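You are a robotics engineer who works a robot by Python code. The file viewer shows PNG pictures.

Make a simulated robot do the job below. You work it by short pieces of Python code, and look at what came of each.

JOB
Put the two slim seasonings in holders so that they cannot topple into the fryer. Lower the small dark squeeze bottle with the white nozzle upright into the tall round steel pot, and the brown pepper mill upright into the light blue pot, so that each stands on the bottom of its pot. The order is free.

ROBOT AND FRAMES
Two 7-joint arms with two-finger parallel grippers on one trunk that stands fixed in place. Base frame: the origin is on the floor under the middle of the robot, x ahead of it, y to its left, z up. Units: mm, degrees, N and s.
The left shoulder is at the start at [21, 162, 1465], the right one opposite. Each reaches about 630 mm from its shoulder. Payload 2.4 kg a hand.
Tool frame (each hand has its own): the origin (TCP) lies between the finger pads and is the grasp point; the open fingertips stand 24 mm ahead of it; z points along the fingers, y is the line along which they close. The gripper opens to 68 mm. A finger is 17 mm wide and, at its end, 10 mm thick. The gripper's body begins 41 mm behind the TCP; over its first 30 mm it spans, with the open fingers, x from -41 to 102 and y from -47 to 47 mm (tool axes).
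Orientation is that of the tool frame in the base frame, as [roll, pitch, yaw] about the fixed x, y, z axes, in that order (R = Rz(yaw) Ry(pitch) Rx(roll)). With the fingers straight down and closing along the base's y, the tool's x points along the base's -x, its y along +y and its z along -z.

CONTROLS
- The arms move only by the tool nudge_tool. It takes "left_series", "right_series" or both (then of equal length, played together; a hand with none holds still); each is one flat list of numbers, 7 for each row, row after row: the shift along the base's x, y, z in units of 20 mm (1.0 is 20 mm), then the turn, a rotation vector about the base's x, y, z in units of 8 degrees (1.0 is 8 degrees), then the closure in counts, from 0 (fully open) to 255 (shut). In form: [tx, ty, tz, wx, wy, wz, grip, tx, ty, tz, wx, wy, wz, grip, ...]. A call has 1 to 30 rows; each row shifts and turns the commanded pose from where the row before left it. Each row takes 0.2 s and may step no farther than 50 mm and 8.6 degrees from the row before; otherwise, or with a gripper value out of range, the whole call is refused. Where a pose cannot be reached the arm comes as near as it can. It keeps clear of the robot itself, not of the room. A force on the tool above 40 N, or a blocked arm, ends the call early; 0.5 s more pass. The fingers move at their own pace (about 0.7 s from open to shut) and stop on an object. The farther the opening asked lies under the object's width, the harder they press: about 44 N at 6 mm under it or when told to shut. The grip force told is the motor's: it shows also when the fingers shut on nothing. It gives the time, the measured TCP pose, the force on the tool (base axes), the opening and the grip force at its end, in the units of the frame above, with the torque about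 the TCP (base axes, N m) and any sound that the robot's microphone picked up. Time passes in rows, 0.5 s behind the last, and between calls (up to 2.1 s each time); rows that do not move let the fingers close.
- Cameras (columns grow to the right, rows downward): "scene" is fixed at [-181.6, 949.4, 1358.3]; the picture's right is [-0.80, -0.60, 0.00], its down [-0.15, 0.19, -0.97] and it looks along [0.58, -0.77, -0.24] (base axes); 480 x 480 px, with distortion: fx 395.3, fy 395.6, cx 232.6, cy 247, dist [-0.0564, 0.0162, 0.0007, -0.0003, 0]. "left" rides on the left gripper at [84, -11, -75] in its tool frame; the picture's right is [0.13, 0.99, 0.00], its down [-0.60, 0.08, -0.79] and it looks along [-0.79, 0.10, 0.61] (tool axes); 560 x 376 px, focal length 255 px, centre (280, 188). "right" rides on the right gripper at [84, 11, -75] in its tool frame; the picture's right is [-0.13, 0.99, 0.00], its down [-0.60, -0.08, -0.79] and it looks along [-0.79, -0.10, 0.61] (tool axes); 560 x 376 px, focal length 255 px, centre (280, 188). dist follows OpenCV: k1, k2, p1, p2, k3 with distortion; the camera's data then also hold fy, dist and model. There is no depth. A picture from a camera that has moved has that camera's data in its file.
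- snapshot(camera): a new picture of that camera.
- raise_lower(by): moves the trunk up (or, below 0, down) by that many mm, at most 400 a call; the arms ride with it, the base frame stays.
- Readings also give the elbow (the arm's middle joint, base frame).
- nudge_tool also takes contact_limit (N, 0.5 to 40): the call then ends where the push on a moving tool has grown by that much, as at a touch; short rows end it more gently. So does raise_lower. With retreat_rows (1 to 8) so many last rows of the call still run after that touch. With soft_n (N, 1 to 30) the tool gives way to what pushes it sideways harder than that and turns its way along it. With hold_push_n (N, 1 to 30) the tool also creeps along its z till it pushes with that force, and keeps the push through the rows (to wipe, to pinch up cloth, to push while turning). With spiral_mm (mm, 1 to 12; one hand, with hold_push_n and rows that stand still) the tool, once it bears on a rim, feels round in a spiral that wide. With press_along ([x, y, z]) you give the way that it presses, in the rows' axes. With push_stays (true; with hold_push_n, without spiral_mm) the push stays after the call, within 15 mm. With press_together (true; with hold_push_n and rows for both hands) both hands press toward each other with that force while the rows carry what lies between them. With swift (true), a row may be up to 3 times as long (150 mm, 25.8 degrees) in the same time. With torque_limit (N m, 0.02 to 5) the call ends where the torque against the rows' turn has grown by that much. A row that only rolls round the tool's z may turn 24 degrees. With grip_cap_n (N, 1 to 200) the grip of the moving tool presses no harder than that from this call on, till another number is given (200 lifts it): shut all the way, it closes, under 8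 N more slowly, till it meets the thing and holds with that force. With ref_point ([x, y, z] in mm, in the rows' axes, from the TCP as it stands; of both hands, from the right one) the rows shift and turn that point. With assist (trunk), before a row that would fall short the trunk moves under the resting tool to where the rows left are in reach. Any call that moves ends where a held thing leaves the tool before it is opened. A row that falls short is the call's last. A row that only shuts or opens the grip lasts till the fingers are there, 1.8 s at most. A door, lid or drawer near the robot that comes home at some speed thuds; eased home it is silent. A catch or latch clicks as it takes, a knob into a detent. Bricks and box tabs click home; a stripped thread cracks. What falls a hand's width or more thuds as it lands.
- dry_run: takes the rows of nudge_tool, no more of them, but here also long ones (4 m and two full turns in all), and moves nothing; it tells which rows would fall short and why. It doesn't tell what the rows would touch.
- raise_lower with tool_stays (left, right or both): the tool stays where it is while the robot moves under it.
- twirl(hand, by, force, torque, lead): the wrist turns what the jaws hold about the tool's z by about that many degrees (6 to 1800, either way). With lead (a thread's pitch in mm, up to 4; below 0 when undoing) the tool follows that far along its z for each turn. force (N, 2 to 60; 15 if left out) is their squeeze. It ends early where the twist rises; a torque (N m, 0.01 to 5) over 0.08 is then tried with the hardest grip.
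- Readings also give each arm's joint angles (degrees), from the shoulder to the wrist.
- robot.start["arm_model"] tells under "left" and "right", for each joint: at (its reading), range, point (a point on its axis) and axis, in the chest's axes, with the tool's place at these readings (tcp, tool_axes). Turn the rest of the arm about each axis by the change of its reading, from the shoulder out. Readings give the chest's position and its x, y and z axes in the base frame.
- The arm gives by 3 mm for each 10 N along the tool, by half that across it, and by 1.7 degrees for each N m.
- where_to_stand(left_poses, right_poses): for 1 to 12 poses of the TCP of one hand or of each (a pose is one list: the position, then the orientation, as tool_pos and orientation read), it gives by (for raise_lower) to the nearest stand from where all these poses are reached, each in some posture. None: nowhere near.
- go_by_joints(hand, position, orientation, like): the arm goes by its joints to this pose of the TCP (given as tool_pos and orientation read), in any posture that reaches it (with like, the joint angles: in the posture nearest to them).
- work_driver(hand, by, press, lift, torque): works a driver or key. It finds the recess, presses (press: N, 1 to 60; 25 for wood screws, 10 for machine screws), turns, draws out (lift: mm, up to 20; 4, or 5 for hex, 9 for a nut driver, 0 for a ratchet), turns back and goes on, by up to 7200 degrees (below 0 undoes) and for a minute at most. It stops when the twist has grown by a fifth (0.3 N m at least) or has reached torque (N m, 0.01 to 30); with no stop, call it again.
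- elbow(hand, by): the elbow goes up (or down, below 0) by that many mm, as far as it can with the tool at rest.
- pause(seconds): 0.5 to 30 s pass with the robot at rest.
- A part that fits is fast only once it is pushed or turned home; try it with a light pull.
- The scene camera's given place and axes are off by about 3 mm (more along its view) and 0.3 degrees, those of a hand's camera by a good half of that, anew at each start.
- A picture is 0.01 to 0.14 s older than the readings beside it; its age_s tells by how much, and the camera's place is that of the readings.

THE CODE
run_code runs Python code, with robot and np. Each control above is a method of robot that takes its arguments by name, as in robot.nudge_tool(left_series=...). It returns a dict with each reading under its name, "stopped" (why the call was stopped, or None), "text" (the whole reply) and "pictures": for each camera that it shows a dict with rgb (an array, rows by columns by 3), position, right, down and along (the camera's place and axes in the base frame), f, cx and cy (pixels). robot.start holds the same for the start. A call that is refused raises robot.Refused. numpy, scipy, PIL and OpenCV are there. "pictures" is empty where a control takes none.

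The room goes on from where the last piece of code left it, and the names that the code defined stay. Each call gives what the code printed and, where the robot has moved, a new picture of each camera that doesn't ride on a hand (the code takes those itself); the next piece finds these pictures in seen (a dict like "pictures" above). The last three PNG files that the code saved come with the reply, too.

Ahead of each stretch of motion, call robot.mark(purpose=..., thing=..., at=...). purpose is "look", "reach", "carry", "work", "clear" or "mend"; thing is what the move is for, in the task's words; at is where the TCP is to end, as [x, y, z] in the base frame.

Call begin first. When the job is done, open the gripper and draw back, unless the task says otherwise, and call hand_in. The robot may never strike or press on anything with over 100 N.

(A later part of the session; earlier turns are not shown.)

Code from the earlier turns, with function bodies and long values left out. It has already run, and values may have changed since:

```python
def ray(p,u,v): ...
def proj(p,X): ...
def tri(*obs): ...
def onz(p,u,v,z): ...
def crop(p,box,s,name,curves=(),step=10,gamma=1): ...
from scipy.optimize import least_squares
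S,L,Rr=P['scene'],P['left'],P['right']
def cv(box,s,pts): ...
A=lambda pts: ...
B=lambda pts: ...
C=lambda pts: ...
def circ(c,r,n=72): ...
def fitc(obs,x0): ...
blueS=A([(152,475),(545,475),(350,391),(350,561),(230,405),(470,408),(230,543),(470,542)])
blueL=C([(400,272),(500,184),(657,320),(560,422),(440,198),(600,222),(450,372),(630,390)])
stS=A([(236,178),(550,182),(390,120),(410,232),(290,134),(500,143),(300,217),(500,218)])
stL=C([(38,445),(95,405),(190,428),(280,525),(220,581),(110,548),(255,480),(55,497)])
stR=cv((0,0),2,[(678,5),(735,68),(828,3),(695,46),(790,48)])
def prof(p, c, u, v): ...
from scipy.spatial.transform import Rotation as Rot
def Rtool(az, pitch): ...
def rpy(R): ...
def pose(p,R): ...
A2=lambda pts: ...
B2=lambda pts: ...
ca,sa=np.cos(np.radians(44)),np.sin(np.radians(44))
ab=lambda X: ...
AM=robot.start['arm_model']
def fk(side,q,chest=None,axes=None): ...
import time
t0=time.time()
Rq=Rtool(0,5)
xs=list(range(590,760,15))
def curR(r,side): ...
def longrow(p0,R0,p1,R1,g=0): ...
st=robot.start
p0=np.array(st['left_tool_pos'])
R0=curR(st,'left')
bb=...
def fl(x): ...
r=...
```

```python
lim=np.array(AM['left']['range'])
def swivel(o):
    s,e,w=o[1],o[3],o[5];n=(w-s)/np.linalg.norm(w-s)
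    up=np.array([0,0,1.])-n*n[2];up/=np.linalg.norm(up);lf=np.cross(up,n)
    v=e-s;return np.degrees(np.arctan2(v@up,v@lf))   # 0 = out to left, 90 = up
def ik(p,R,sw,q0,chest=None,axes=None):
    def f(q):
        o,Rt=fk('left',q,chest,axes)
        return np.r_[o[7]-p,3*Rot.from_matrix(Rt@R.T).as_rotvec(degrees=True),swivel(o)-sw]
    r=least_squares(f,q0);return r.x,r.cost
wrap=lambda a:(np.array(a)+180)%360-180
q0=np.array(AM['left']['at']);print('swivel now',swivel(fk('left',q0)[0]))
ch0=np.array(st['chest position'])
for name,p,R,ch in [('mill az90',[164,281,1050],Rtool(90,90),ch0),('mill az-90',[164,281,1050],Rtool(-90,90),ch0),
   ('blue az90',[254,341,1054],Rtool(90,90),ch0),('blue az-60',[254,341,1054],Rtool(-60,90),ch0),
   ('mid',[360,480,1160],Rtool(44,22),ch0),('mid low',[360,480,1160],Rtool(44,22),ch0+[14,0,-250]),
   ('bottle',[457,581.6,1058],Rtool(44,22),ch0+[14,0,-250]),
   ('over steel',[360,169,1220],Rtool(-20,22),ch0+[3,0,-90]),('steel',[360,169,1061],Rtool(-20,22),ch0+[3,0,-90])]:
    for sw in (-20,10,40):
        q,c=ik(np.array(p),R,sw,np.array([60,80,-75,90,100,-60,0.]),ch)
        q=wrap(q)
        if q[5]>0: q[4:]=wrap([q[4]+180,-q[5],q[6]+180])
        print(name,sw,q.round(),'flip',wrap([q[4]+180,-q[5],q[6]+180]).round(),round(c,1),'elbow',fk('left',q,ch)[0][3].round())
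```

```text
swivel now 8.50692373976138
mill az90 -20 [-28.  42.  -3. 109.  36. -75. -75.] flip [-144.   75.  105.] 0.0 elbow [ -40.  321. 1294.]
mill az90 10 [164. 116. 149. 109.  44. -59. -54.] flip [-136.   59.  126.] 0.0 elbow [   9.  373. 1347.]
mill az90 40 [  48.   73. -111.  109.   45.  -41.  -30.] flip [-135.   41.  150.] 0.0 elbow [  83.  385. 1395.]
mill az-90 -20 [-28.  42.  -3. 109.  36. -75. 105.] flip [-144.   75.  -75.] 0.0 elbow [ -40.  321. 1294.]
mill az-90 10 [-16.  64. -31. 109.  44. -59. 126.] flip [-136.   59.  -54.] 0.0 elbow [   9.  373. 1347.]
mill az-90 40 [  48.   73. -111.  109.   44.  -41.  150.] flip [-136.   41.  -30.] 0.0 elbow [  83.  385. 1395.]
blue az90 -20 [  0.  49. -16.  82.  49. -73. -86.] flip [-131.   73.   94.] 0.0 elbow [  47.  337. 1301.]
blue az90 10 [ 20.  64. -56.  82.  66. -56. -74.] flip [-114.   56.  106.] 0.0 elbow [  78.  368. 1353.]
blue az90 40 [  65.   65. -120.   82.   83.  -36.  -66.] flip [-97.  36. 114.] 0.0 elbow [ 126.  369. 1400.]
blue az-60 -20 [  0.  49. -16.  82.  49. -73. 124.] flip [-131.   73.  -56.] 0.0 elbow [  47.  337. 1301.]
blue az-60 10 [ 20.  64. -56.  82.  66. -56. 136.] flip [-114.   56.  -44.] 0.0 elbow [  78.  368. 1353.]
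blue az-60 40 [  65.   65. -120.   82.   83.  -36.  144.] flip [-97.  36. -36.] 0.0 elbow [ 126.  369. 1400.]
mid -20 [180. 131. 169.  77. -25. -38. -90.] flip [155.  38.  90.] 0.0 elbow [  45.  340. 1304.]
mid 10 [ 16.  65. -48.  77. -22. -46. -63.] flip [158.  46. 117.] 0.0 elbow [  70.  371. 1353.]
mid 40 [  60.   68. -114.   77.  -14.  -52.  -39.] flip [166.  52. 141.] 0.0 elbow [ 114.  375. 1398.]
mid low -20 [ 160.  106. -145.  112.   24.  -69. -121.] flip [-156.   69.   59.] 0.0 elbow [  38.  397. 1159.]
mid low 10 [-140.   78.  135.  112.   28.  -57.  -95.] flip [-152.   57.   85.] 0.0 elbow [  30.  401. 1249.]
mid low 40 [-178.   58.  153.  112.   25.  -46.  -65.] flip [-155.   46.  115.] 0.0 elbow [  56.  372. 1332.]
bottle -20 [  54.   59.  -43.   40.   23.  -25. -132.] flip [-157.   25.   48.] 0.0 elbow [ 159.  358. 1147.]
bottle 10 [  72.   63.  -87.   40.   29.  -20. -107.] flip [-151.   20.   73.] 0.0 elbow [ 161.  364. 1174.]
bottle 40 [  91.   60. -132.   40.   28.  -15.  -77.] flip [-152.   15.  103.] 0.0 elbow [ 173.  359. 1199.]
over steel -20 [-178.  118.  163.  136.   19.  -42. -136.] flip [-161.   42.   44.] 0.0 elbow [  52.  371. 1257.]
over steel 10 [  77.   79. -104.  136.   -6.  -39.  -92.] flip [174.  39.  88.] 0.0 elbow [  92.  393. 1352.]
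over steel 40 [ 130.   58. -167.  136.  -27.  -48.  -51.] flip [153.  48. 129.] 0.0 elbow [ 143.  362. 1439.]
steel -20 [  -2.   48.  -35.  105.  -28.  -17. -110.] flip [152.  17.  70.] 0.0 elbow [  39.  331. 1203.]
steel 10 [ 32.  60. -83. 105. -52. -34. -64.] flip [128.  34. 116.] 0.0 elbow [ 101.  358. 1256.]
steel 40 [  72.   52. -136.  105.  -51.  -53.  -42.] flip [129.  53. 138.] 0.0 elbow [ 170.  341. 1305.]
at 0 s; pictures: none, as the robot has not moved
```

```python
from scipy.spatial.transform import Slerp
from math import comb
def bez(ctrl,t):
    ctrl=np.array(ctrl,float);n=len(ctrl)-1;t=np.atleast_1d(t)[:,None]
    return sum(comb(n,i)*t**i*(1-t)**(n-i)*ctrl[i] for i in range(n+1))
def plan(ctrl,Rf,g,vmax=36,wmax=7.5,ramp=2.5):
    # ctrl: Bezier control points; Rf: function t->R ; returns rows, poses
    T=np.linspace(0,1,401);X=bez(ctrl,T);Rs=Rot.from_matrix([Rf(t) for t in T])
    ds=np.linalg.norm(np.diff(X,axis=0),axis=1)/vmax
    dw=np.degrees((Rs[1:]*Rs[:-1].inv()).magnitude())/wmax
    c=np.r_[0,np.cumsum((ds**4+dw**4)**.25)]
    n=2
    while True:
        k=np.arange(n)+.5;w=np.minimum(1,np.minimum(k+.3,n-k+.1)/ramp)
        if w.sum()>=c[-1]: break
        n+=1
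    s=np.r_[0,np.cumsum(w)]/w.sum()*c[-1];t=np.clip(np.interp(s,c,T),0,1)
    Xp=bez(ctrl,t);Rp=[Rf(x) for x in t]
    rows=[longrow(Xp[i],Rp[i],Xp[i+1],Rp[i+1],g(t[i+1]) if callable(g) else g) for i in range(n)]
    return rows,list(zip(Xp,Rp))
def slerp(Ra,Rb,t0=0,t1=1):
    sl=Slerp([0,1],Rot.from_matrix([Ra,Rb]))
    return lambda t:sl(np.clip((t-t0)/(t1-t0),0,1)).as_matrix()
def cur(r): return np.array(r['left_tool_pos']),curR(r,'left')
tgt=np.array([163,280.5,1135])
rows,ps=plan([p0,tgt+[0,0,90],tgt],slerp(R0,Rtool(130,90)),0)
d=robot.dry_run(left_series=fl(rows));print(len(rows),d['text'])
if 'every row' in d['text']:
    robot.mark(purpose='reach',thing='brown pepper mill',at=[163,280.5,1050])
    r=robot.nudge_tool(left_series=fl(rows));print(r['text'])
    L1=robot.snapshot(camera='left')['pictures']['left']
    crop(L1,(0,0,560,376),2,'a.png',step=40,curves=[circ([254.4,340.7,1021.5],49.3),circ([359.8,168.5,1031.6],48.6),[163.7,281.2,1075.4],circ([163.7,281.2,1055],23.5)])
```

```text
11 every row is in reach
time_s: 3.5
left_tool_pos: [161.2, 278.6, 1135.8]
left_orientation: [-179.8, 0.1, 130.2]
left_wrist_force: [0.4, 0.6, -0.5]
left_wrist_torque: [-0.01, -0.04, -0.01]
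left_finger_gap: 67.8
left_grasp_force: 0.1
left_joint angles: [54.1, 89.7, -103.9, 130.6, 51.9, -54.4, 3.7]
left_elbow: [38.0, 399.2, 1442.1]
right_tool_pos: [324.9, 47.1, 1350.9]
right_orientation: [-180.0, -0.1, -180.0]
right_wrist_force: [0.0, 0.1, 0.0]
right_wrist_torque: [0.01, 0.02, 0.0]
right_finger_gap: 67.8
right_grasp_force: 0.1
right_joint angles: [101.1, 8.0, -90.9, 88.2, -79.4, 91.0, -99.8]
right_elbow: [255.1, -171.0, 1506.9]
left joints allow a turn about the tool's z of: [170.0, -170.0]
trunk travel left (down, up): [-677.0, 172.0]
chest position: [5.2, 3.4, 1463.8]
chest axes: [[1.0, 0.0, -0.0071], [0.0, 1.0, -0.0022], [0.0071, 0.0022, 1.0]]
at 3 s; pictures: scene, a.png
```

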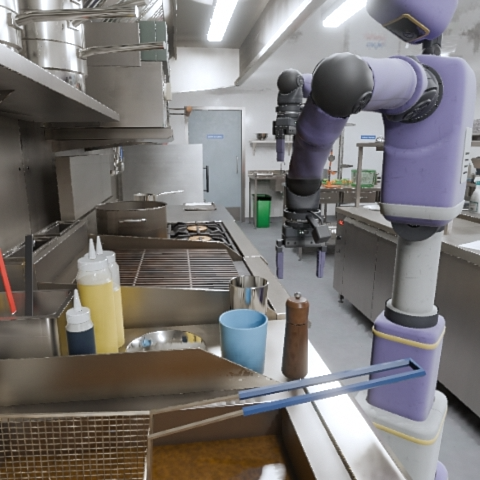

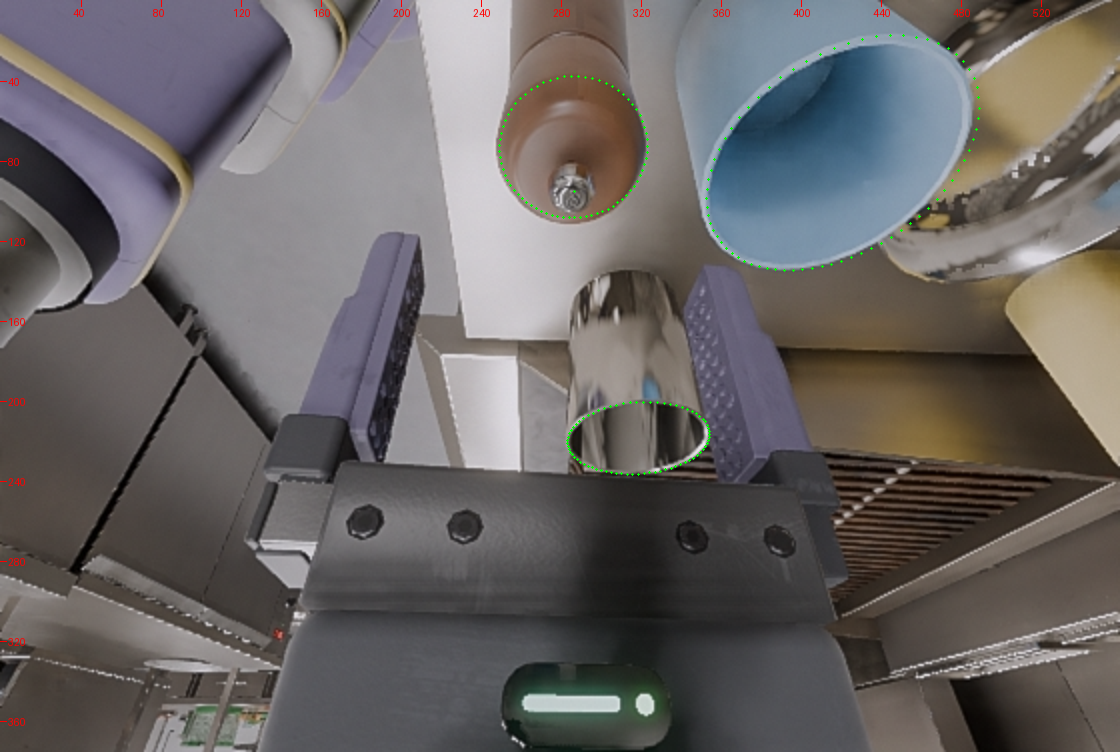

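```python
D=lambda pts:cv((0,0),2,pts)
print('knob',tri((L1,*D([(570,193)])[0]),(L,*C([(268,95)])[0])),tri((L1,*D([(570,193)])[0]),(L,*C([(268,95)])[0]),(S,*A([(781,283)])[0])))
blue1=D([(705,205),(790,269),(973,105),(885,35),(790,70),(730,135),(880,242),(945,180),(730,252),(945,55)])
print(fitc([(L1,blue1),(L,blueL)],[254,340,1021,49]))
print(fitc([(L1,blue1),(L,blueL),(S,blueS)],[254,340,1021,49]))
st1=D([(567,442),(711,434),(640,401),(635,475),(590,412),(690,410),(590,468),(685,462)])
print(fitc([(L1,st1),(L,stL),(Rr,stR),(S,stS)],[360,169,1031,49]))
crop(L1,(230,0,500,150),4,'a.png',step=20)
crop(seen['scene'],(240,140,360,320),6,'b.png',curves=[[np.array(r['left_tool_pos'])+curR(r,'left')@np.array(v) for v in [(0,34,24),(0,-34,24),(0,44,24),(0,-44,24),(0,0,-41),(0,0,0),(0,0,-166)]]])
```

```text
knob (array([ 181.8,  264.7, 1036.7]), [0.9, 0.9]) (array([ 163.8,  280.5, 1075.1]), [0.7, 2.4, 1.8])
(array([ 258.6,  339.8, 1014.9,   50. ]), array([0.5, 0.2, 0.3, 1.6, 0.4, 1.7, 0.5, 0.7, 0.4, 0.7, 0.3, 0.7, 0.3,
       0.6, 0.3, 0.8, 1. , 0.1]))
(array([ 254.5,  339.8, 1020.3,   48.9]), array([0.4, 0.1, 0.2, 1.6, 0.5, 1.6, 0.2, 1.1, 0.1, 1. , 0.3, 1.2, 1.3,
       1.4, 0.5, 0.6, 0.8, 1.1, 0.5, 1.9, 0.8, 0.5, 0.7, 1.4, 0.2, 0.7]))
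(array([ 359.5,  168.5, 1031.5,   48.9]), array([0. , 0.4, 0.3, 0.4, 0.9, 0.1, 0.4, 0.3, 1.1, 1.3, 0.8, 1.3, 1.5,
       0.3, 0.4, 0.5, 1.3, 0.5, 0.3, 0.8, 0.6, 0.5, 1.2, 0.9, 0.5, 0.4,
       0.2, 0.2, 0.5]))
at 3 s; pictures: a.png, b.png
```

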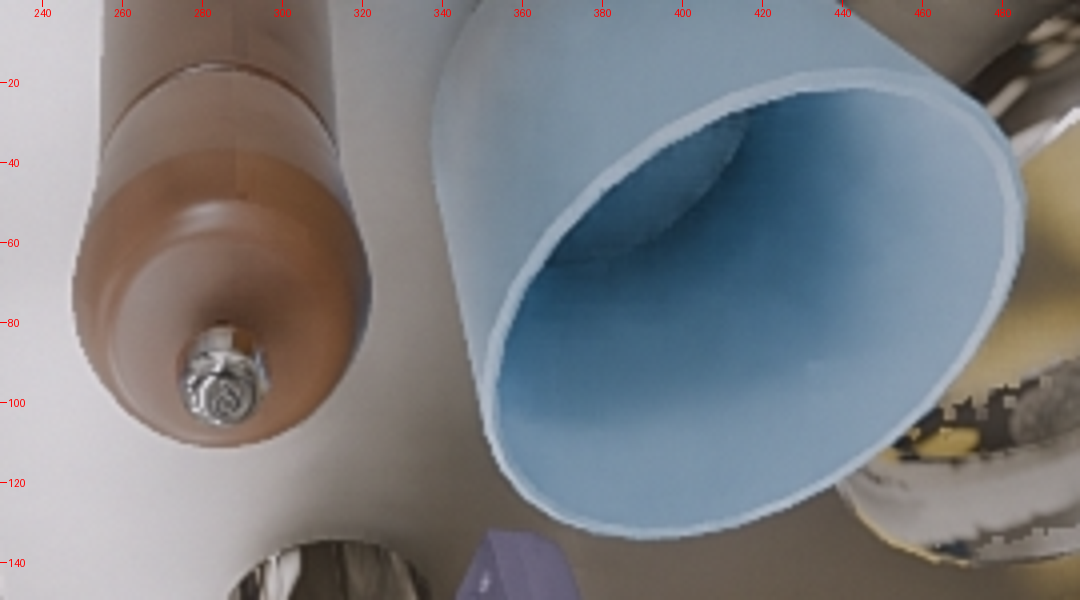

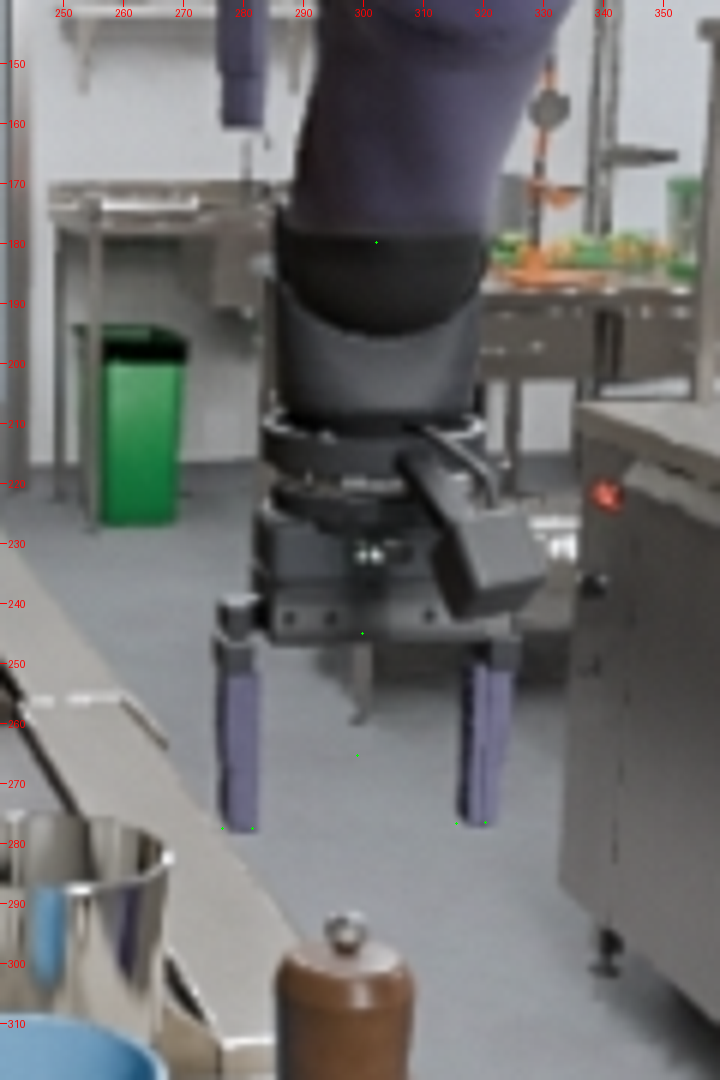

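```python
p,R=cur(r)
tgt=np.array([164,280,1050.])
rows,ps=plan([p,tgt+[0,0,50],tgt],slerp(R,Rtool(130,90)),0,vmax=26)
rows.append([0]*6+[255])
robot.mark(purpose='reach',thing='brown pepper mill',at=fl(tgt))
r=robot.nudge_tool(left_series=fl(rows),grip_cap_n=30);print(r['text'])
L2=robot.snapshot(camera='left')['pictures']['left']
crop(L2,(0,0,560,376),2,'a.png',step=40)
```

```text
time_s: 6.2
left_tool_pos: [165.0, 281.3, 1047.7]
left_orientation: [179.6, 0.3, 129.6]
left_wrist_force: [0.3, -0.9, -0.8]
left_wrist_torque: [0.02, 0.0, -0.02]
left_finger_gap: 46.6
left_grasp_force: 27.7
left_joint angles: [48.1, 73.5, -112.3, 110.2, 41.5, -40.7, 12.5]
left_elbow: [82.9, 385.5, 1395.7]
right_tool_pos: [325.1, 47.2, 1350.8]
right_orientation: [-180.0, -0.1, -180.0]
right_wrist_force: [0.4, -0.4, -0.3]
right_wrist_torque: [0.01, 0.01, -0.01]
right_finger_gap: 67.8
right_grasp_force: 0.1
right_joint angles: [101.1, 8.0, -90.9, 88.3, -79.4, 90.9, -99.7]
right_elbow: [255.1, -171.0, 1506.9]
left joints allow a turn about the tool's z of: [200.0, -170.0]
trunk travel left (down, up): [-677.0, 172.0]
chest position: [5.6, 3.5, 1463.9]
chest axes: [[1.0, 0.0, -0.0074], [0.0, 1.0, -0.0022], [0.0074, 0.0022, 1.0]]
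at 6 s; pictures: scene, a.png
```

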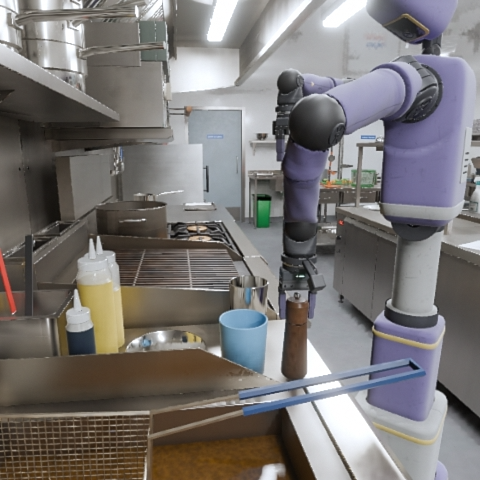

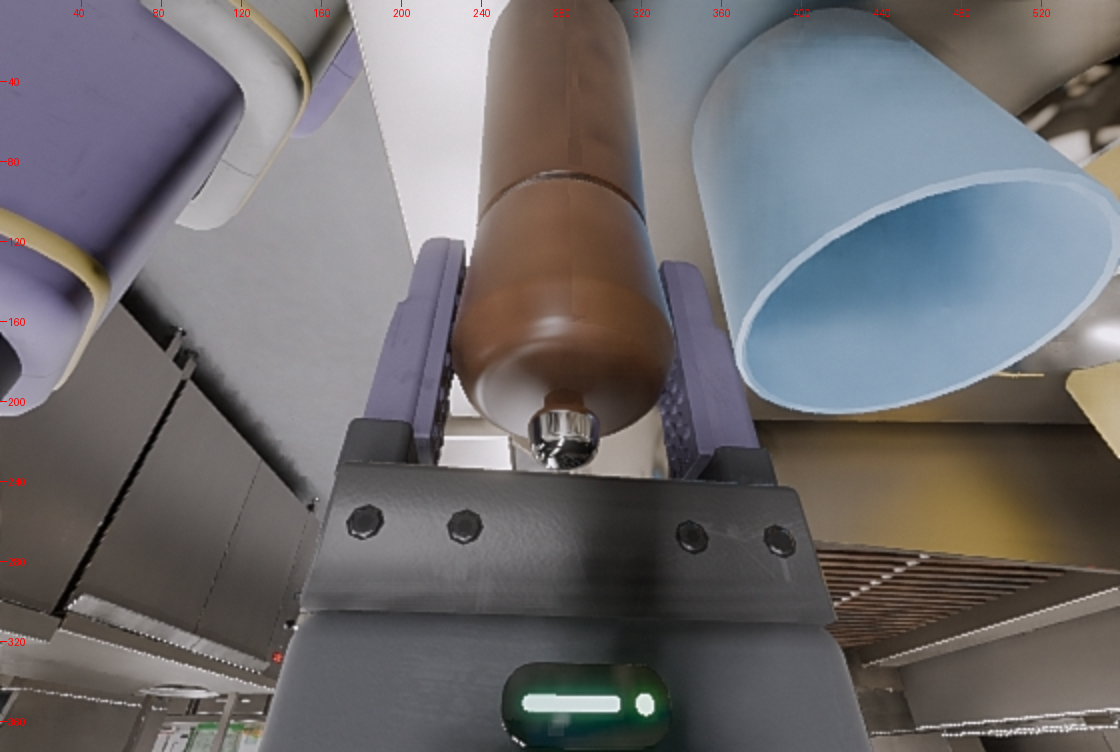

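```python
p,R=cur(r);pg=p.copy()
tgt=np.array([254.5,339.8,1190.])
ctrl=[p,p+[0,0,110],p+[0,0,170],p+[5,3,175],tgt+[-10,-6,25],tgt]
X=bez(ctrl,np.linspace(0,1,200))
dh=np.linalg.norm(X[:,:2]-tgt[:2],axis=1)-49-28;dv=X[:,2]-p[2]+900-1021
print('min clearance',np.min(np.hypot(np.maximum(dh,0),np.maximum(dv,0))),X[:,2].max())
rows,ps=plan(ctrl,slerp(R,Rtool(95,90),.1,1),255,vmax=30)
d=robot.dry_run(left_series=fl(rows));print(len(rows),d['text'])
if 'every row' in d['text']:
    robot.mark(purpose='carry',thing='brown pepper mill',at=[254.5,339.8,1052])
    r=robot.nudge_tool(left_series=fl(rows));print(r['text'])
    L3=robot.snapshot(camera='left')['pictures']['left']
    crop(L3,(0,0,560,376),2,'a.png',step=40,curves=[circ([254.5,339.8,1020.3],48.9),circ([359.5,168.5,1031.5],48.9)])
    S3=robot.snapshot(camera='scene')['pictures']['scene']
    crop(S3,(180,180,320,380),5,'b.png')
```

```text
min clearance 21.299999999999955 1211.6559404430895
12 every row is in reach
time_s: 8.9
left_tool_pos: [252.6, 337.8, 1191.2]
left_orientation: [-179.8, -0.2, 95.4]
left_wrist_force: [-0.7, 0.2, -2.0]
left_wrist_torque: [0.01, 0.01, 0.01]
left_finger_gap: 46.2
left_grasp_force: 26.9
left_joint angles: [64.9, 87.2, -89.6, 110.7, 79.3, -67.5, -59.0]
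left_elbow: [53.1, 401.0, 1446.5]
right_tool_pos: [324.6, 46.6, 1351.1]
right_orientation: [-180.0, -0.1, -180.0]
right_wrist_force: [0.8, -0.5, -0.5]
right_wrist_torque: [-0.01, -0.02, -0.02]
right_finger_gap: 67.8
right_grasp_force: 0.1
right_joint angles: [101.1, 8.2, -90.8, 88.6, -79.4, 90.9, -99.5]
right_elbow: [255.1, -171.0, 1506.9]
left joints allow a turn about the tool's z of: [110.0, -230.0]
trunk travel left (down, up): [-677.0, 172.0]
chest position: [6.5, 5.3, 1465.4]
chest axes: [[1.0, 0.0, -0.0077], [0.0, 1.0, -0.0026], [0.0077, 0.0026, 1.0]]
at 9 s; pictures: scene, a.png, b.png
```

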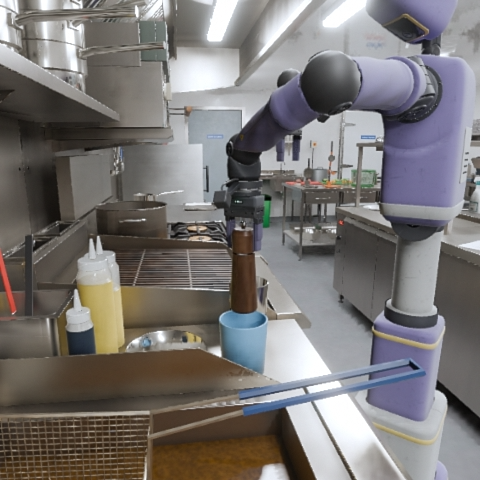

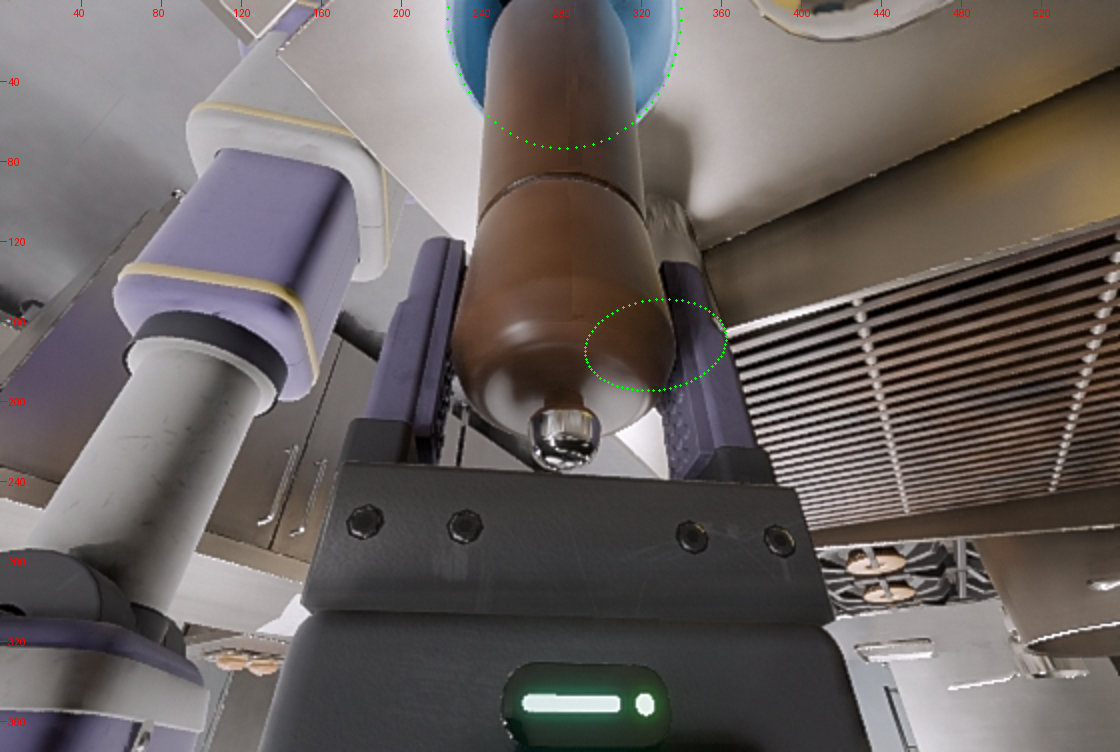

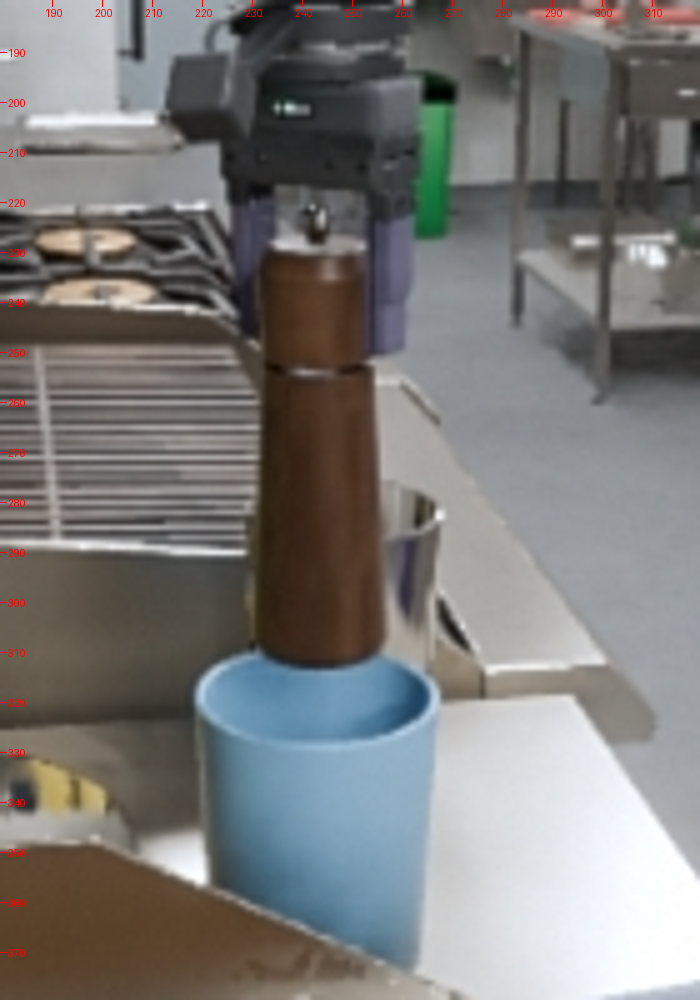

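```python
p,R=cur(r)
tgt=np.array([254,339.3,1068.])
rows,ps=plan([p,tgt],slerp(R,Rtool(95,90)),255,vmax=26)
robot.mark(purpose='carry',thing='brown pepper mill',at=[254.5,339.8,1052])
r=robot.nudge_tool(left_series=fl(rows));print(r['left_tool_pos'],r['left_wrist_force'],r['stopped'])
if r['stopped'] is None and r['left_wrist_force'][2]<1:
    r=robot.nudge_tool(left_series=fl([[0,0,-4/20,0,0,0,255]]*2+[[0,0,-2/20,0,0,0,255]]*7),contact_limit=3);print(r['text'])
```

```text
[254.8, 340.2, 1068.8] [-0.5, -0.4, -2.4] None
time_s: 12.5
left_tool_pos: [257.5, 341.7, 1055.0]
left_orientation: [-179.9, 0.1, 95.0]
left_wrist_force: [-0.3, -0.2, -1.6]
left_wrist_torque: [0.01, 0.01, 0.04]
left_finger_gap: 46.2
left_grasp_force: 27.8
left_joint angles: [52.7, 67.3, -102.3, 83.8, 76.4, -42.3, -60.8]
left_elbow: [109.4, 372.5, 1390.5]
right_tool_pos: [325.4, 47.1, 1350.5]
right_orientation: [-180.0, -0.1, -180.0]
right_wrist_force: [1.0, 0.1, -0.2]
right_wrist_torque: [0.01, -0.06, 0.0]
right_finger_gap: 67.8
right_grasp_force: 0.3
right_joint angles: [101.0, 8.2, -90.9, 88.8, -79.5, 90.8, -99.4]
right_elbow: [255.6, -169.9, 1512.8]
left joints allow a turn about the tool's z of: [110.0, -230.0]
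trunk travel left (down, up): [-678.0, 172.0]
chest position: [6.9, 5.5, 1465.6]
chest axes: [[1.0, 0.0, -0.0081], [0.0, 1.0, -0.0027], [0.0081, 0.0027, 1.0]]
stopped in row 7 (left hand): the force on the tool changed by as much as was asked; the commanded pose now lies on the row's line, as far along as the tool got
at 13 s; pictures: scene
```

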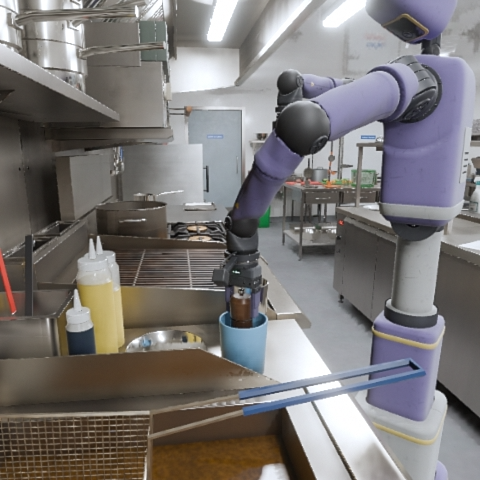

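```python
def grip_pts(gap=68):
    pts=[]
    for sy in (-1,1):
        for z in np.linspace(-41,24,14):
            for x in (-10,0,10):
                for y in (gap/2,gap/2+13): pts.append([x,sy*y,z])
    for z in (-41,-55,-71,-90,-110):
        for x in np.linspace(-41,41,7):
            for y in np.linspace(-47,47,7): pts.append([x,y,z])
    for z in (-130,-150,-166,-190):
        for a in np.linspace(0,2*np.pi,12,endpoint=False): pts.append([42*np.cos(a),42*np.sin(a),z])
    for x in (65,110):
        for y in (-38,15):
            for z in (-50,-105): pts.append([x,y,z])
    return np.array(pts,float)
def dcyl(X,c,rad,top):
    dh=np.linalg.norm(X[:,:2]-c,axis=1)-rad;dv=X[:,2]-top
    return np.min(np.where((dh<0)&(dv<0),np.maximum(dh,dv),np.hypot(np.maximum(dh,0),np.maximum(dv,0))))
p,R=cur(r);millpos=p[:2].copy()
ua=np.array([ca,sa,0]);ub=np.array([-sa,ca,0])
G=np.array([457,581.6,1058.])
pre=G-112*ua+[0,0,80]
RG=Rtool(44,22)
ctrl=[p,p+[0,0,80],p+[0,0,120],p+[5,5,135],pre-70*ua+[0,0,35],pre]
rows,ps=plan(ctrl,slerp(R,RG,.25,1),0,vmax=32)
for X,Rm in ps:
    W=grip_pts()@Rm.T+X
    print(X.round(),round(dcyl(W,millpos,24,1075),1),round(dcyl(W,millpos,7,1090),1),round(dcyl(W,np.array([506.5,509]),35,1145),1))
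print(robot.dry_run(left_series=fl(rows))['text'])
```

```text
[ 258.  342. 1055.] 10.0 6.0 204.2
[ 258.  342. 1065.] 10.0 15.7 204.2
[ 258.  342. 1087.] 10.0 26.9 204.2
[ 258.  343. 1117.] 20.3 26.6 203.8
[ 260.  345. 1139.] 39.3 34.0 205.2
[ 262.  349. 1150.] 48.3 39.2 208.4
[ 266.  354. 1159.] 55.8 45.0 204.0
[ 271.  362. 1166.] 61.7 51.7 195.5
[ 278.  372. 1170.] 67.3 60.3 184.9
[ 286.  385. 1172.] 75.1 72.5 171.7
[ 296.  401. 1172.] 86.7 87.2 156.1
[ 308.  418. 1170.] 94.5 84.5 138.5
[ 321.  436. 1167.] 92.2 86.8 119.5
[ 335.  454. 1161.] 95.1 93.4 99.8
[ 349.  473. 1154.] 97.8 94.2 80.1
[ 363.  490. 1146.] 93.2 88.5 61.4
[ 373.  500. 1140.] 88.3 83.0 50.4
[ 376.  504. 1138.] 86.1 80.4 46.5
every row is in reach
at 13 s; pictures: scene
```

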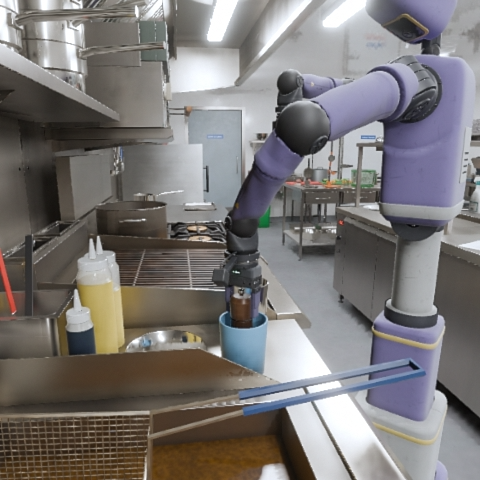

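```python
robot.mark(purpose='clear',thing='brown pepper mill',at=fl(p))
r=robot.nudge_tool(left_series=fl([[0,0,-.7/20,0,0,0,255],[0]*6+[0]]));print(r['left_tool_pos'],r['left_finger_gap'],r['left_wrist_force'],r['stopped'])
if r['left_finger_gap']>65:
    L4=robot.snapshot(camera='left')['pictures']['left']
    p,R=cur(r)
    ctrl=[p,p+[0,0,80],p+[0,0,120],p+[5,5,135],pre-70*ua+[0,0,35],pre]
    rows,ps=plan(ctrl,slerp(R,RG,.25,1),0,vmax=32)
    robot.mark(purpose='reach',thing='small dark squeeze bottle',at=fl(G))
    r=robot.nudge_tool(left_series=fl(rows));print(r['text'])
    L5=robot.snapshot(camera='left')['pictures']['left']
    crop(L4,(0,0,560,376),2,'a.png',step=40)
    crop(L5,(0,0,560,376),2,'b.png',step=40,curves=[circ([457,581.6,1066.6],21.3,36),[457,581.8,1111],circ([506.5,509,1142.4],30,36)])
```

```text
[255.5, 341.4, 1054.1] 67.4 [1.3, -0.4, 0.9] None
time_s: 18.0
left_tool_pos: [376.6, 503.1, 1138.9]
left_orientation: [-179.6, -68.1, 43.4]
left_wrist_force: [-0.6, -0.1, 0.4]
left_wrist_torque: [-0.02, 0.01, 0.02]
left_finger_gap: 67.4
left_grasp_force: 0.0
left_joint angles: [50.9, 61.3, -104.8, 60.0, -19.1, -43.4, -35.5]
left_elbow: [120.4, 358.9, 1372.7]
right_tool_pos: [325.1, 46.8, 1350.6]
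right_orientation: [-180.0, -0.1, -180.0]
right_wrist_force: [0.5, -0.4, 0.1]
right_wrist_torque: [0.01, 0.01, 0.02]
right_finger_gap: 67.8
right_grasp_force: 0.0
right_joint angles: [100.9, 8.3, -91.0, 88.9, -79.6, 90.7, -99.3]
right_elbow: [256.1, -171.5, 1510.4]
left joints allow a turn about the tool's z of: [150.0, -360.0]
trunk travel left (down, up): [-678.0, 172.0]
chest position: [6.1, 2.4, 1466.3]
chest axes: [[1.0, 0.0, -0.0079], [0.0, 1.0, -0.0026], [0.0079, 0.0026, 1.0]]
at 18 s; pictures: scene, a.png, b.png
```

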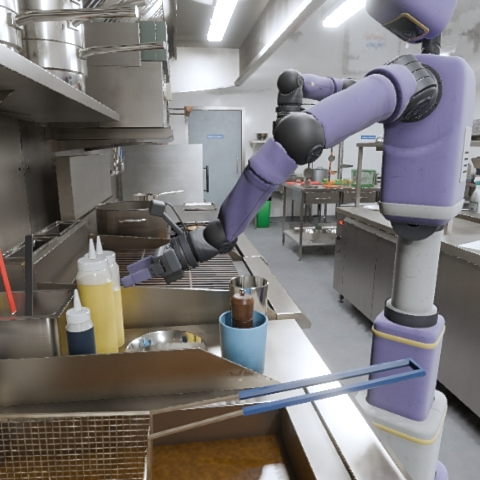

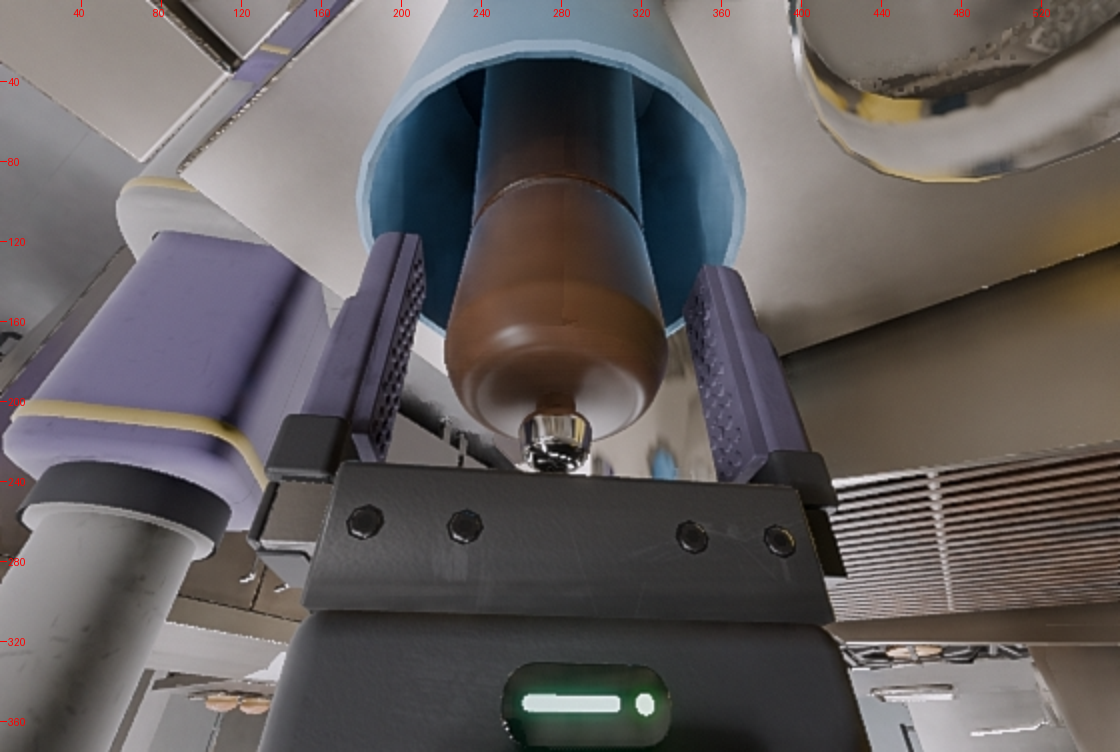

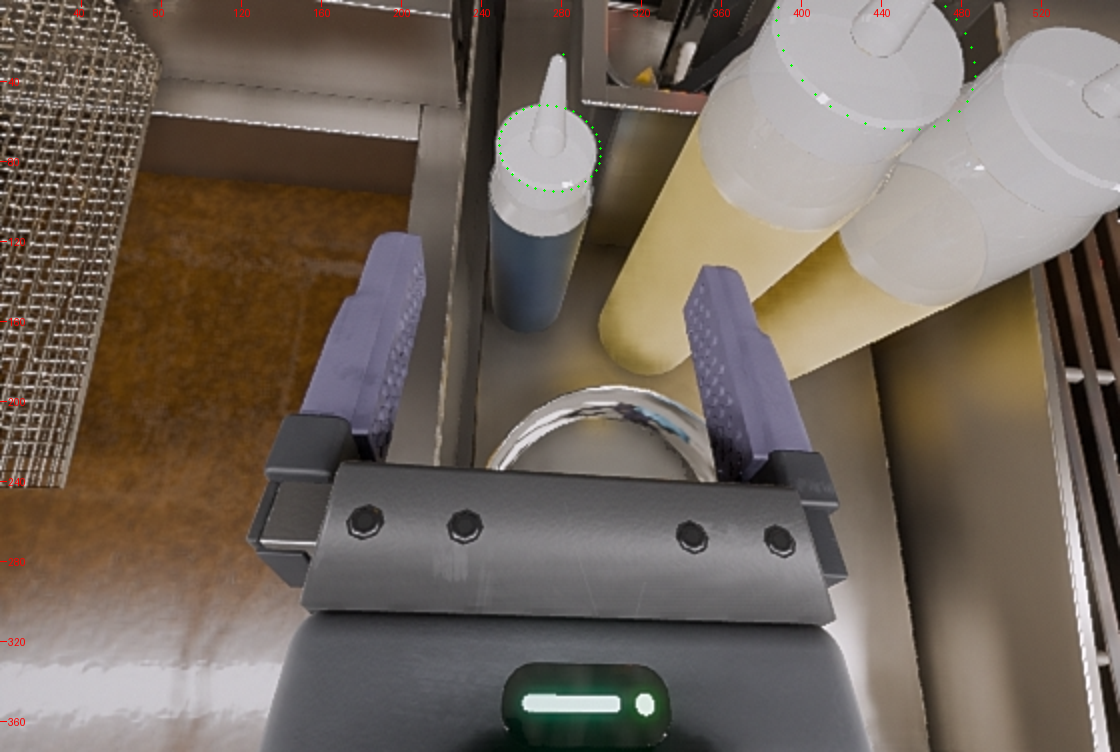

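```python
print('nozzle',tri((S,*B([(321,484)])[0]),(L,*C([(1003,825)])[0]),(L5,*D([(558,58)])[0])))
capS=B([(252,655),(421,628),(340,668),(385,607),(280,622),(390,655)])
cap5=D([(497,147),(596,150),(547,191),(520,110),(580,114),(510,176),(583,178)])
print('cap',fitc([(S,capS),(L5,cap5)],[457,582,1066,21]))
y5=D([(775,25),(880,129),(964,70),(800,80),(940,117),(945,15),(835,114)])
yS=B([(335,290),(545,270),(440,303),(500,294),(375,303)])
print('ycap',fitc([(S,yS),(L5,y5)],[506,509,1142,30]))
yc=np.array([505.5,511])
for q in D([(700,125),(650,225),(600,320),(790,265),(870,205)]): print(prof(L5,yc,*q))
for q in D([(490,190),(492,300),(594,200),(565,300)]): print(prof(L5,np.array([456,582.5]),*q))
print('bottle base',onz(L5,*D([(526,333)])[0],902),'pan corner',tri((L5,*D([(583,103)])[0]),(S,*B([(197,683)])[0])))
print('guard',ab(onz(L5,*D([(455,250)])[0],1002)),ab(onz(L5,*D([(465,120)])[0],1002)))
crop(L5,(220,0,380,180),6,'a.png',step=20,curves=[circ([456,582.5,1066.6],21.3,36),circ([456,582.5,1049],21.3,36)])
```

```text
nozzle (array([ 455.6,  582. , 1111.2]), [0.4, 1.1, 1.0])
cap (array([ 455.6,  582.4, 1067.6,   21.1]), array([0.2, 0.1, 0.1, 0.3, 0.3, 0. , 0.4, 0.7, 0.4, 0.7, 1.3, 0.7, 0.7]))
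ycap (array([ 505.1,  509.9, 1141.8,   29. ]), array([0. , 0.1, 0.4, 0.3, 0.4, 0.6, 0.5, 0.6, 1.3, 0.7, 1.4, 0.9]))
(np.float64(1090.0), -31.9)
(np.float64(1020.5), -31.3)
(np.float64(888.6), -31.9)
(np.float64(1057.8), 33.2)
(np.float64(1105.6), 35.7)
(np.float64(1036.8), -24.2)
(np.float64(911.5), -24.8)
(np.float64(1042.2), 24.9)
(np.float64(929.4), 25.5)
bottle base [441.1 566.9 902. ] pan corner (array([ 498. ,  600.1, 1049.2]), [0.5, 0.5])
guard [ 716.  144. 1002.] [ 798.  146. 1002.]
at 18 s; pictures: a.png
```

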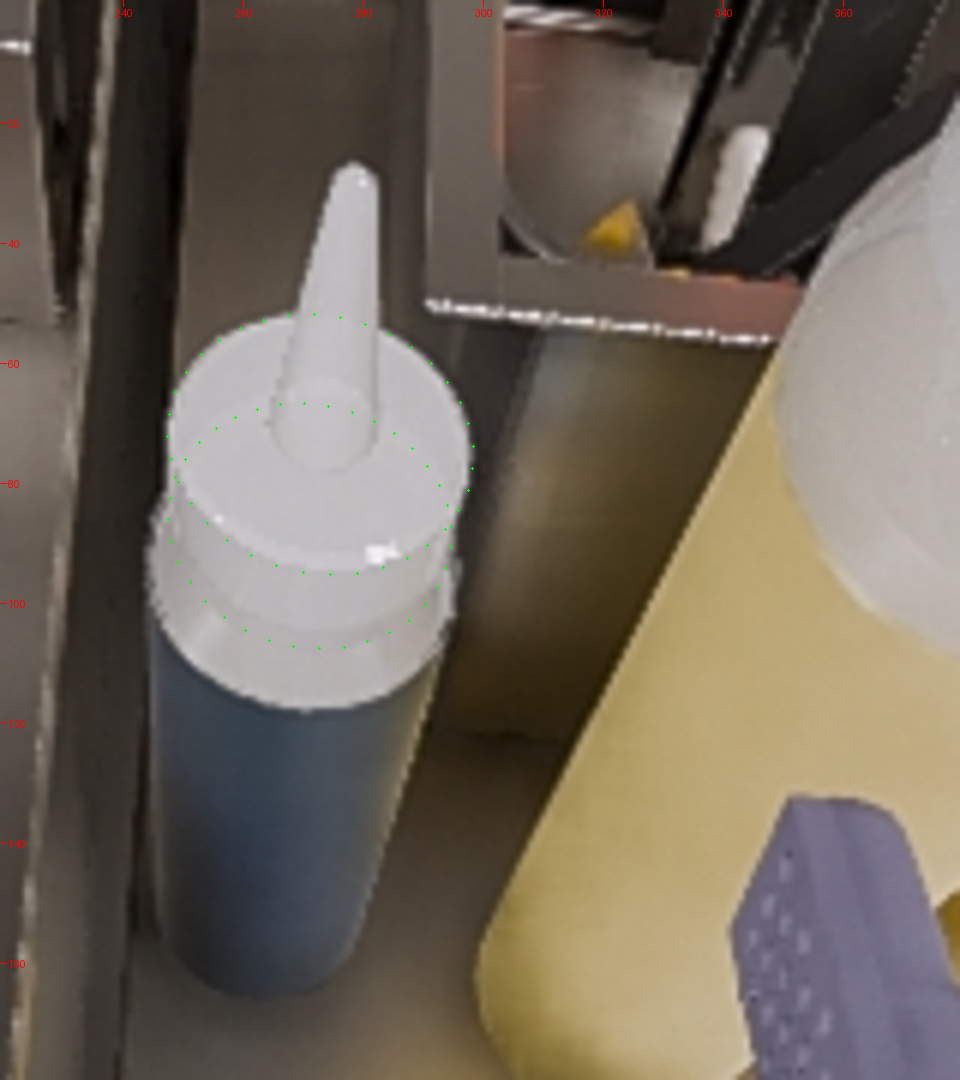

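```python
G=np.array([455.7,582.3,1060.])
robot.mark(purpose='reach',thing='small dark squeeze bottle',at=fl(G))
r=robot.raise_lower(by=-245,tool_stays='left');print(r['text'])
p,R=cur(r)
RG=Rtool(43,22)
ctrl=[p,p+30*ua+[0,0,-40],G-45*RG[:,2],G]
rows,ps=plan(ctrl,slerp(R,RG,0,.6),36,vmax=22)
print(robot.dry_run(left_series=fl(rows))['text'])
q=np.array(r['left_joint angles']);ch=np.array(r['chest position']);ax=r['chest axes']
o,_=fk('left',q,ch,ax);sw=swivel(o);print('swivel',sw,o.round())
for s_ in (sw,0,-20):
    qq,c=ik(G,RG,s_,q,ch,ax);o,_=fk('left',qq,ch,ax)
    seg=np.linspace(o[3],o[5],30)
    print(s_,qq.round(),round(c,2),o[3].round(),'forearm axis to mill',dcyl(seg,millpos,24,1090))
```

```text
time_s: 22.1
left_tool_pos: [376.5, 502.8, 1139.4]
left_orientation: [-179.7, -68.0, 43.4]
left_wrist_force: [0.4, 0.2, 0.2]
left_wrist_torque: [0.0, -0.01, 0.0]
left_finger_gap: 67.4
left_grasp_force: 0.1
left_joint angles: [85.2, 94.7, -87.1, 103.8, 22.9, -53.9, -100.3]
left_elbow: [39.0, 402.9, 1221.0]
right_tool_pos: [323.8, 45.7, 1106.6]
right_orientation: [-180.0, -0.1, -180.0]
right_wrist_force: [-0.2, -0.3, -1.4]
right_wrist_torque: [0.02, -0.02, -0.02]
right_finger_gap: 67.8
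right_grasp_force: 0.1
right_joint angles: [97.3, 8.5, -83.1, 92.2, -85.4, 97.3, -95.7]
right_elbow: [272.6, -172.7, 1245.0]
trunk travel left (down, up): [-433.0, 417.0]
chest position: [17.3, 3.2, 1222.4]
chest axes: [[0.9986, -0.0001, -0.0535], [0.0, 1.0, -0.0028], [0.0535, 0.0027, 0.9986]]
every row is in reach
swivel 3.6036942857055494 [[  34.  100. 1222.]
 [  34.  162. 1222.]
 [  28.  233. 1223.]
 [  40.  402. 1222.]
 [ 114.  417. 1216.]
 [ 262.  393. 1203.]
 [ 299.  429. 1183.]
 [ 373.  500. 1142.]]
3.6036942857055494 [  69.   61.  -76.   37.   30.  -18. -116.] 0.0 [ 161.  360. 1173.] forearm axis to mill 77.00547623509229
0 [  67.   61.  -71.   37.   30.  -19. -119.] 0.0 [ 161.  359. 1170.] forearm axis to mill 75.56180642370452
-20 [  57.   58.  -43.   37.   26.  -22. -135.] 0.0 [ 160.  355. 1154.] forearm axis to mill 66.6320194766922
at 22 s; pictures: scene
```

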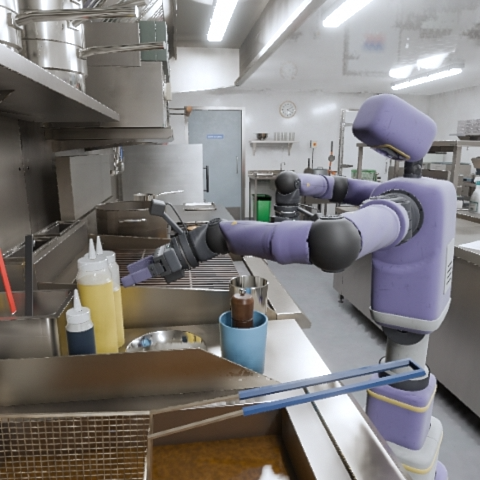

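```python
r=robot.nudge_tool(left_series=fl(rows));print(r['text'])
L6=robot.snapshot(camera='left')['pictures']['left']
p,R=cur(r)
crop(L6,(0,0,560,376),2,'a.png',step=40,curves=[circ([455.7,582.3,1067.3],21.2,36),[p+R[:,1]*s for s in (-29,0,29)]])
S6=robot.snapshot(camera='scene')['pictures']['scene']
crop(S6,(40,220,300,370),4,'b.png',step=20)
```

```text
time_s: 24.8
left_tool_pos: [454.4, 582.0, 1060.0]
left_orientation: [-179.6, -67.9, 42.8]
left_wrist_force: [-1.0, -0.2, -0.5]
left_wrist_torque: [-0.04, 0.0, 0.03]
left_finger_gap: 57.7
left_grasp_force: 0.0
left_joint angles: [76.9, 65.0, -93.3, 43.4, 25.6, -20.0, -100.3]
left_elbow: [152.6, 368.8, 1188.2]
right_tool_pos: [324.3, 46.9, 1104.5]
right_orientation: [-180.0, -0.1, -180.0]
right_wrist_force: [0.0, 0.8, -0.3]
right_wrist_torque: [-0.03, 0.02, 0.0]
right_finger_gap: 67.8
right_grasp_force: 0.0
right_joint angles: [97.3, 8.6, -83.2, 92.5, -85.4, 97.2, -95.5]
right_elbow: [272.6, -172.7, 1245.0]
left joints allow a turn about the tool's z of: [110.0, -360.0]
trunk travel left (down, up): [-433.0, 417.0]
chest position: [17.6, 3.1, 1222.5]
chest axes: [[0.9985, -0.0002, -0.0541], [0.0, 1.0, -0.0029], [0.0541, 0.0029, 0.9985]]
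at 25 s; pictures: scene, a.png, b.png
```

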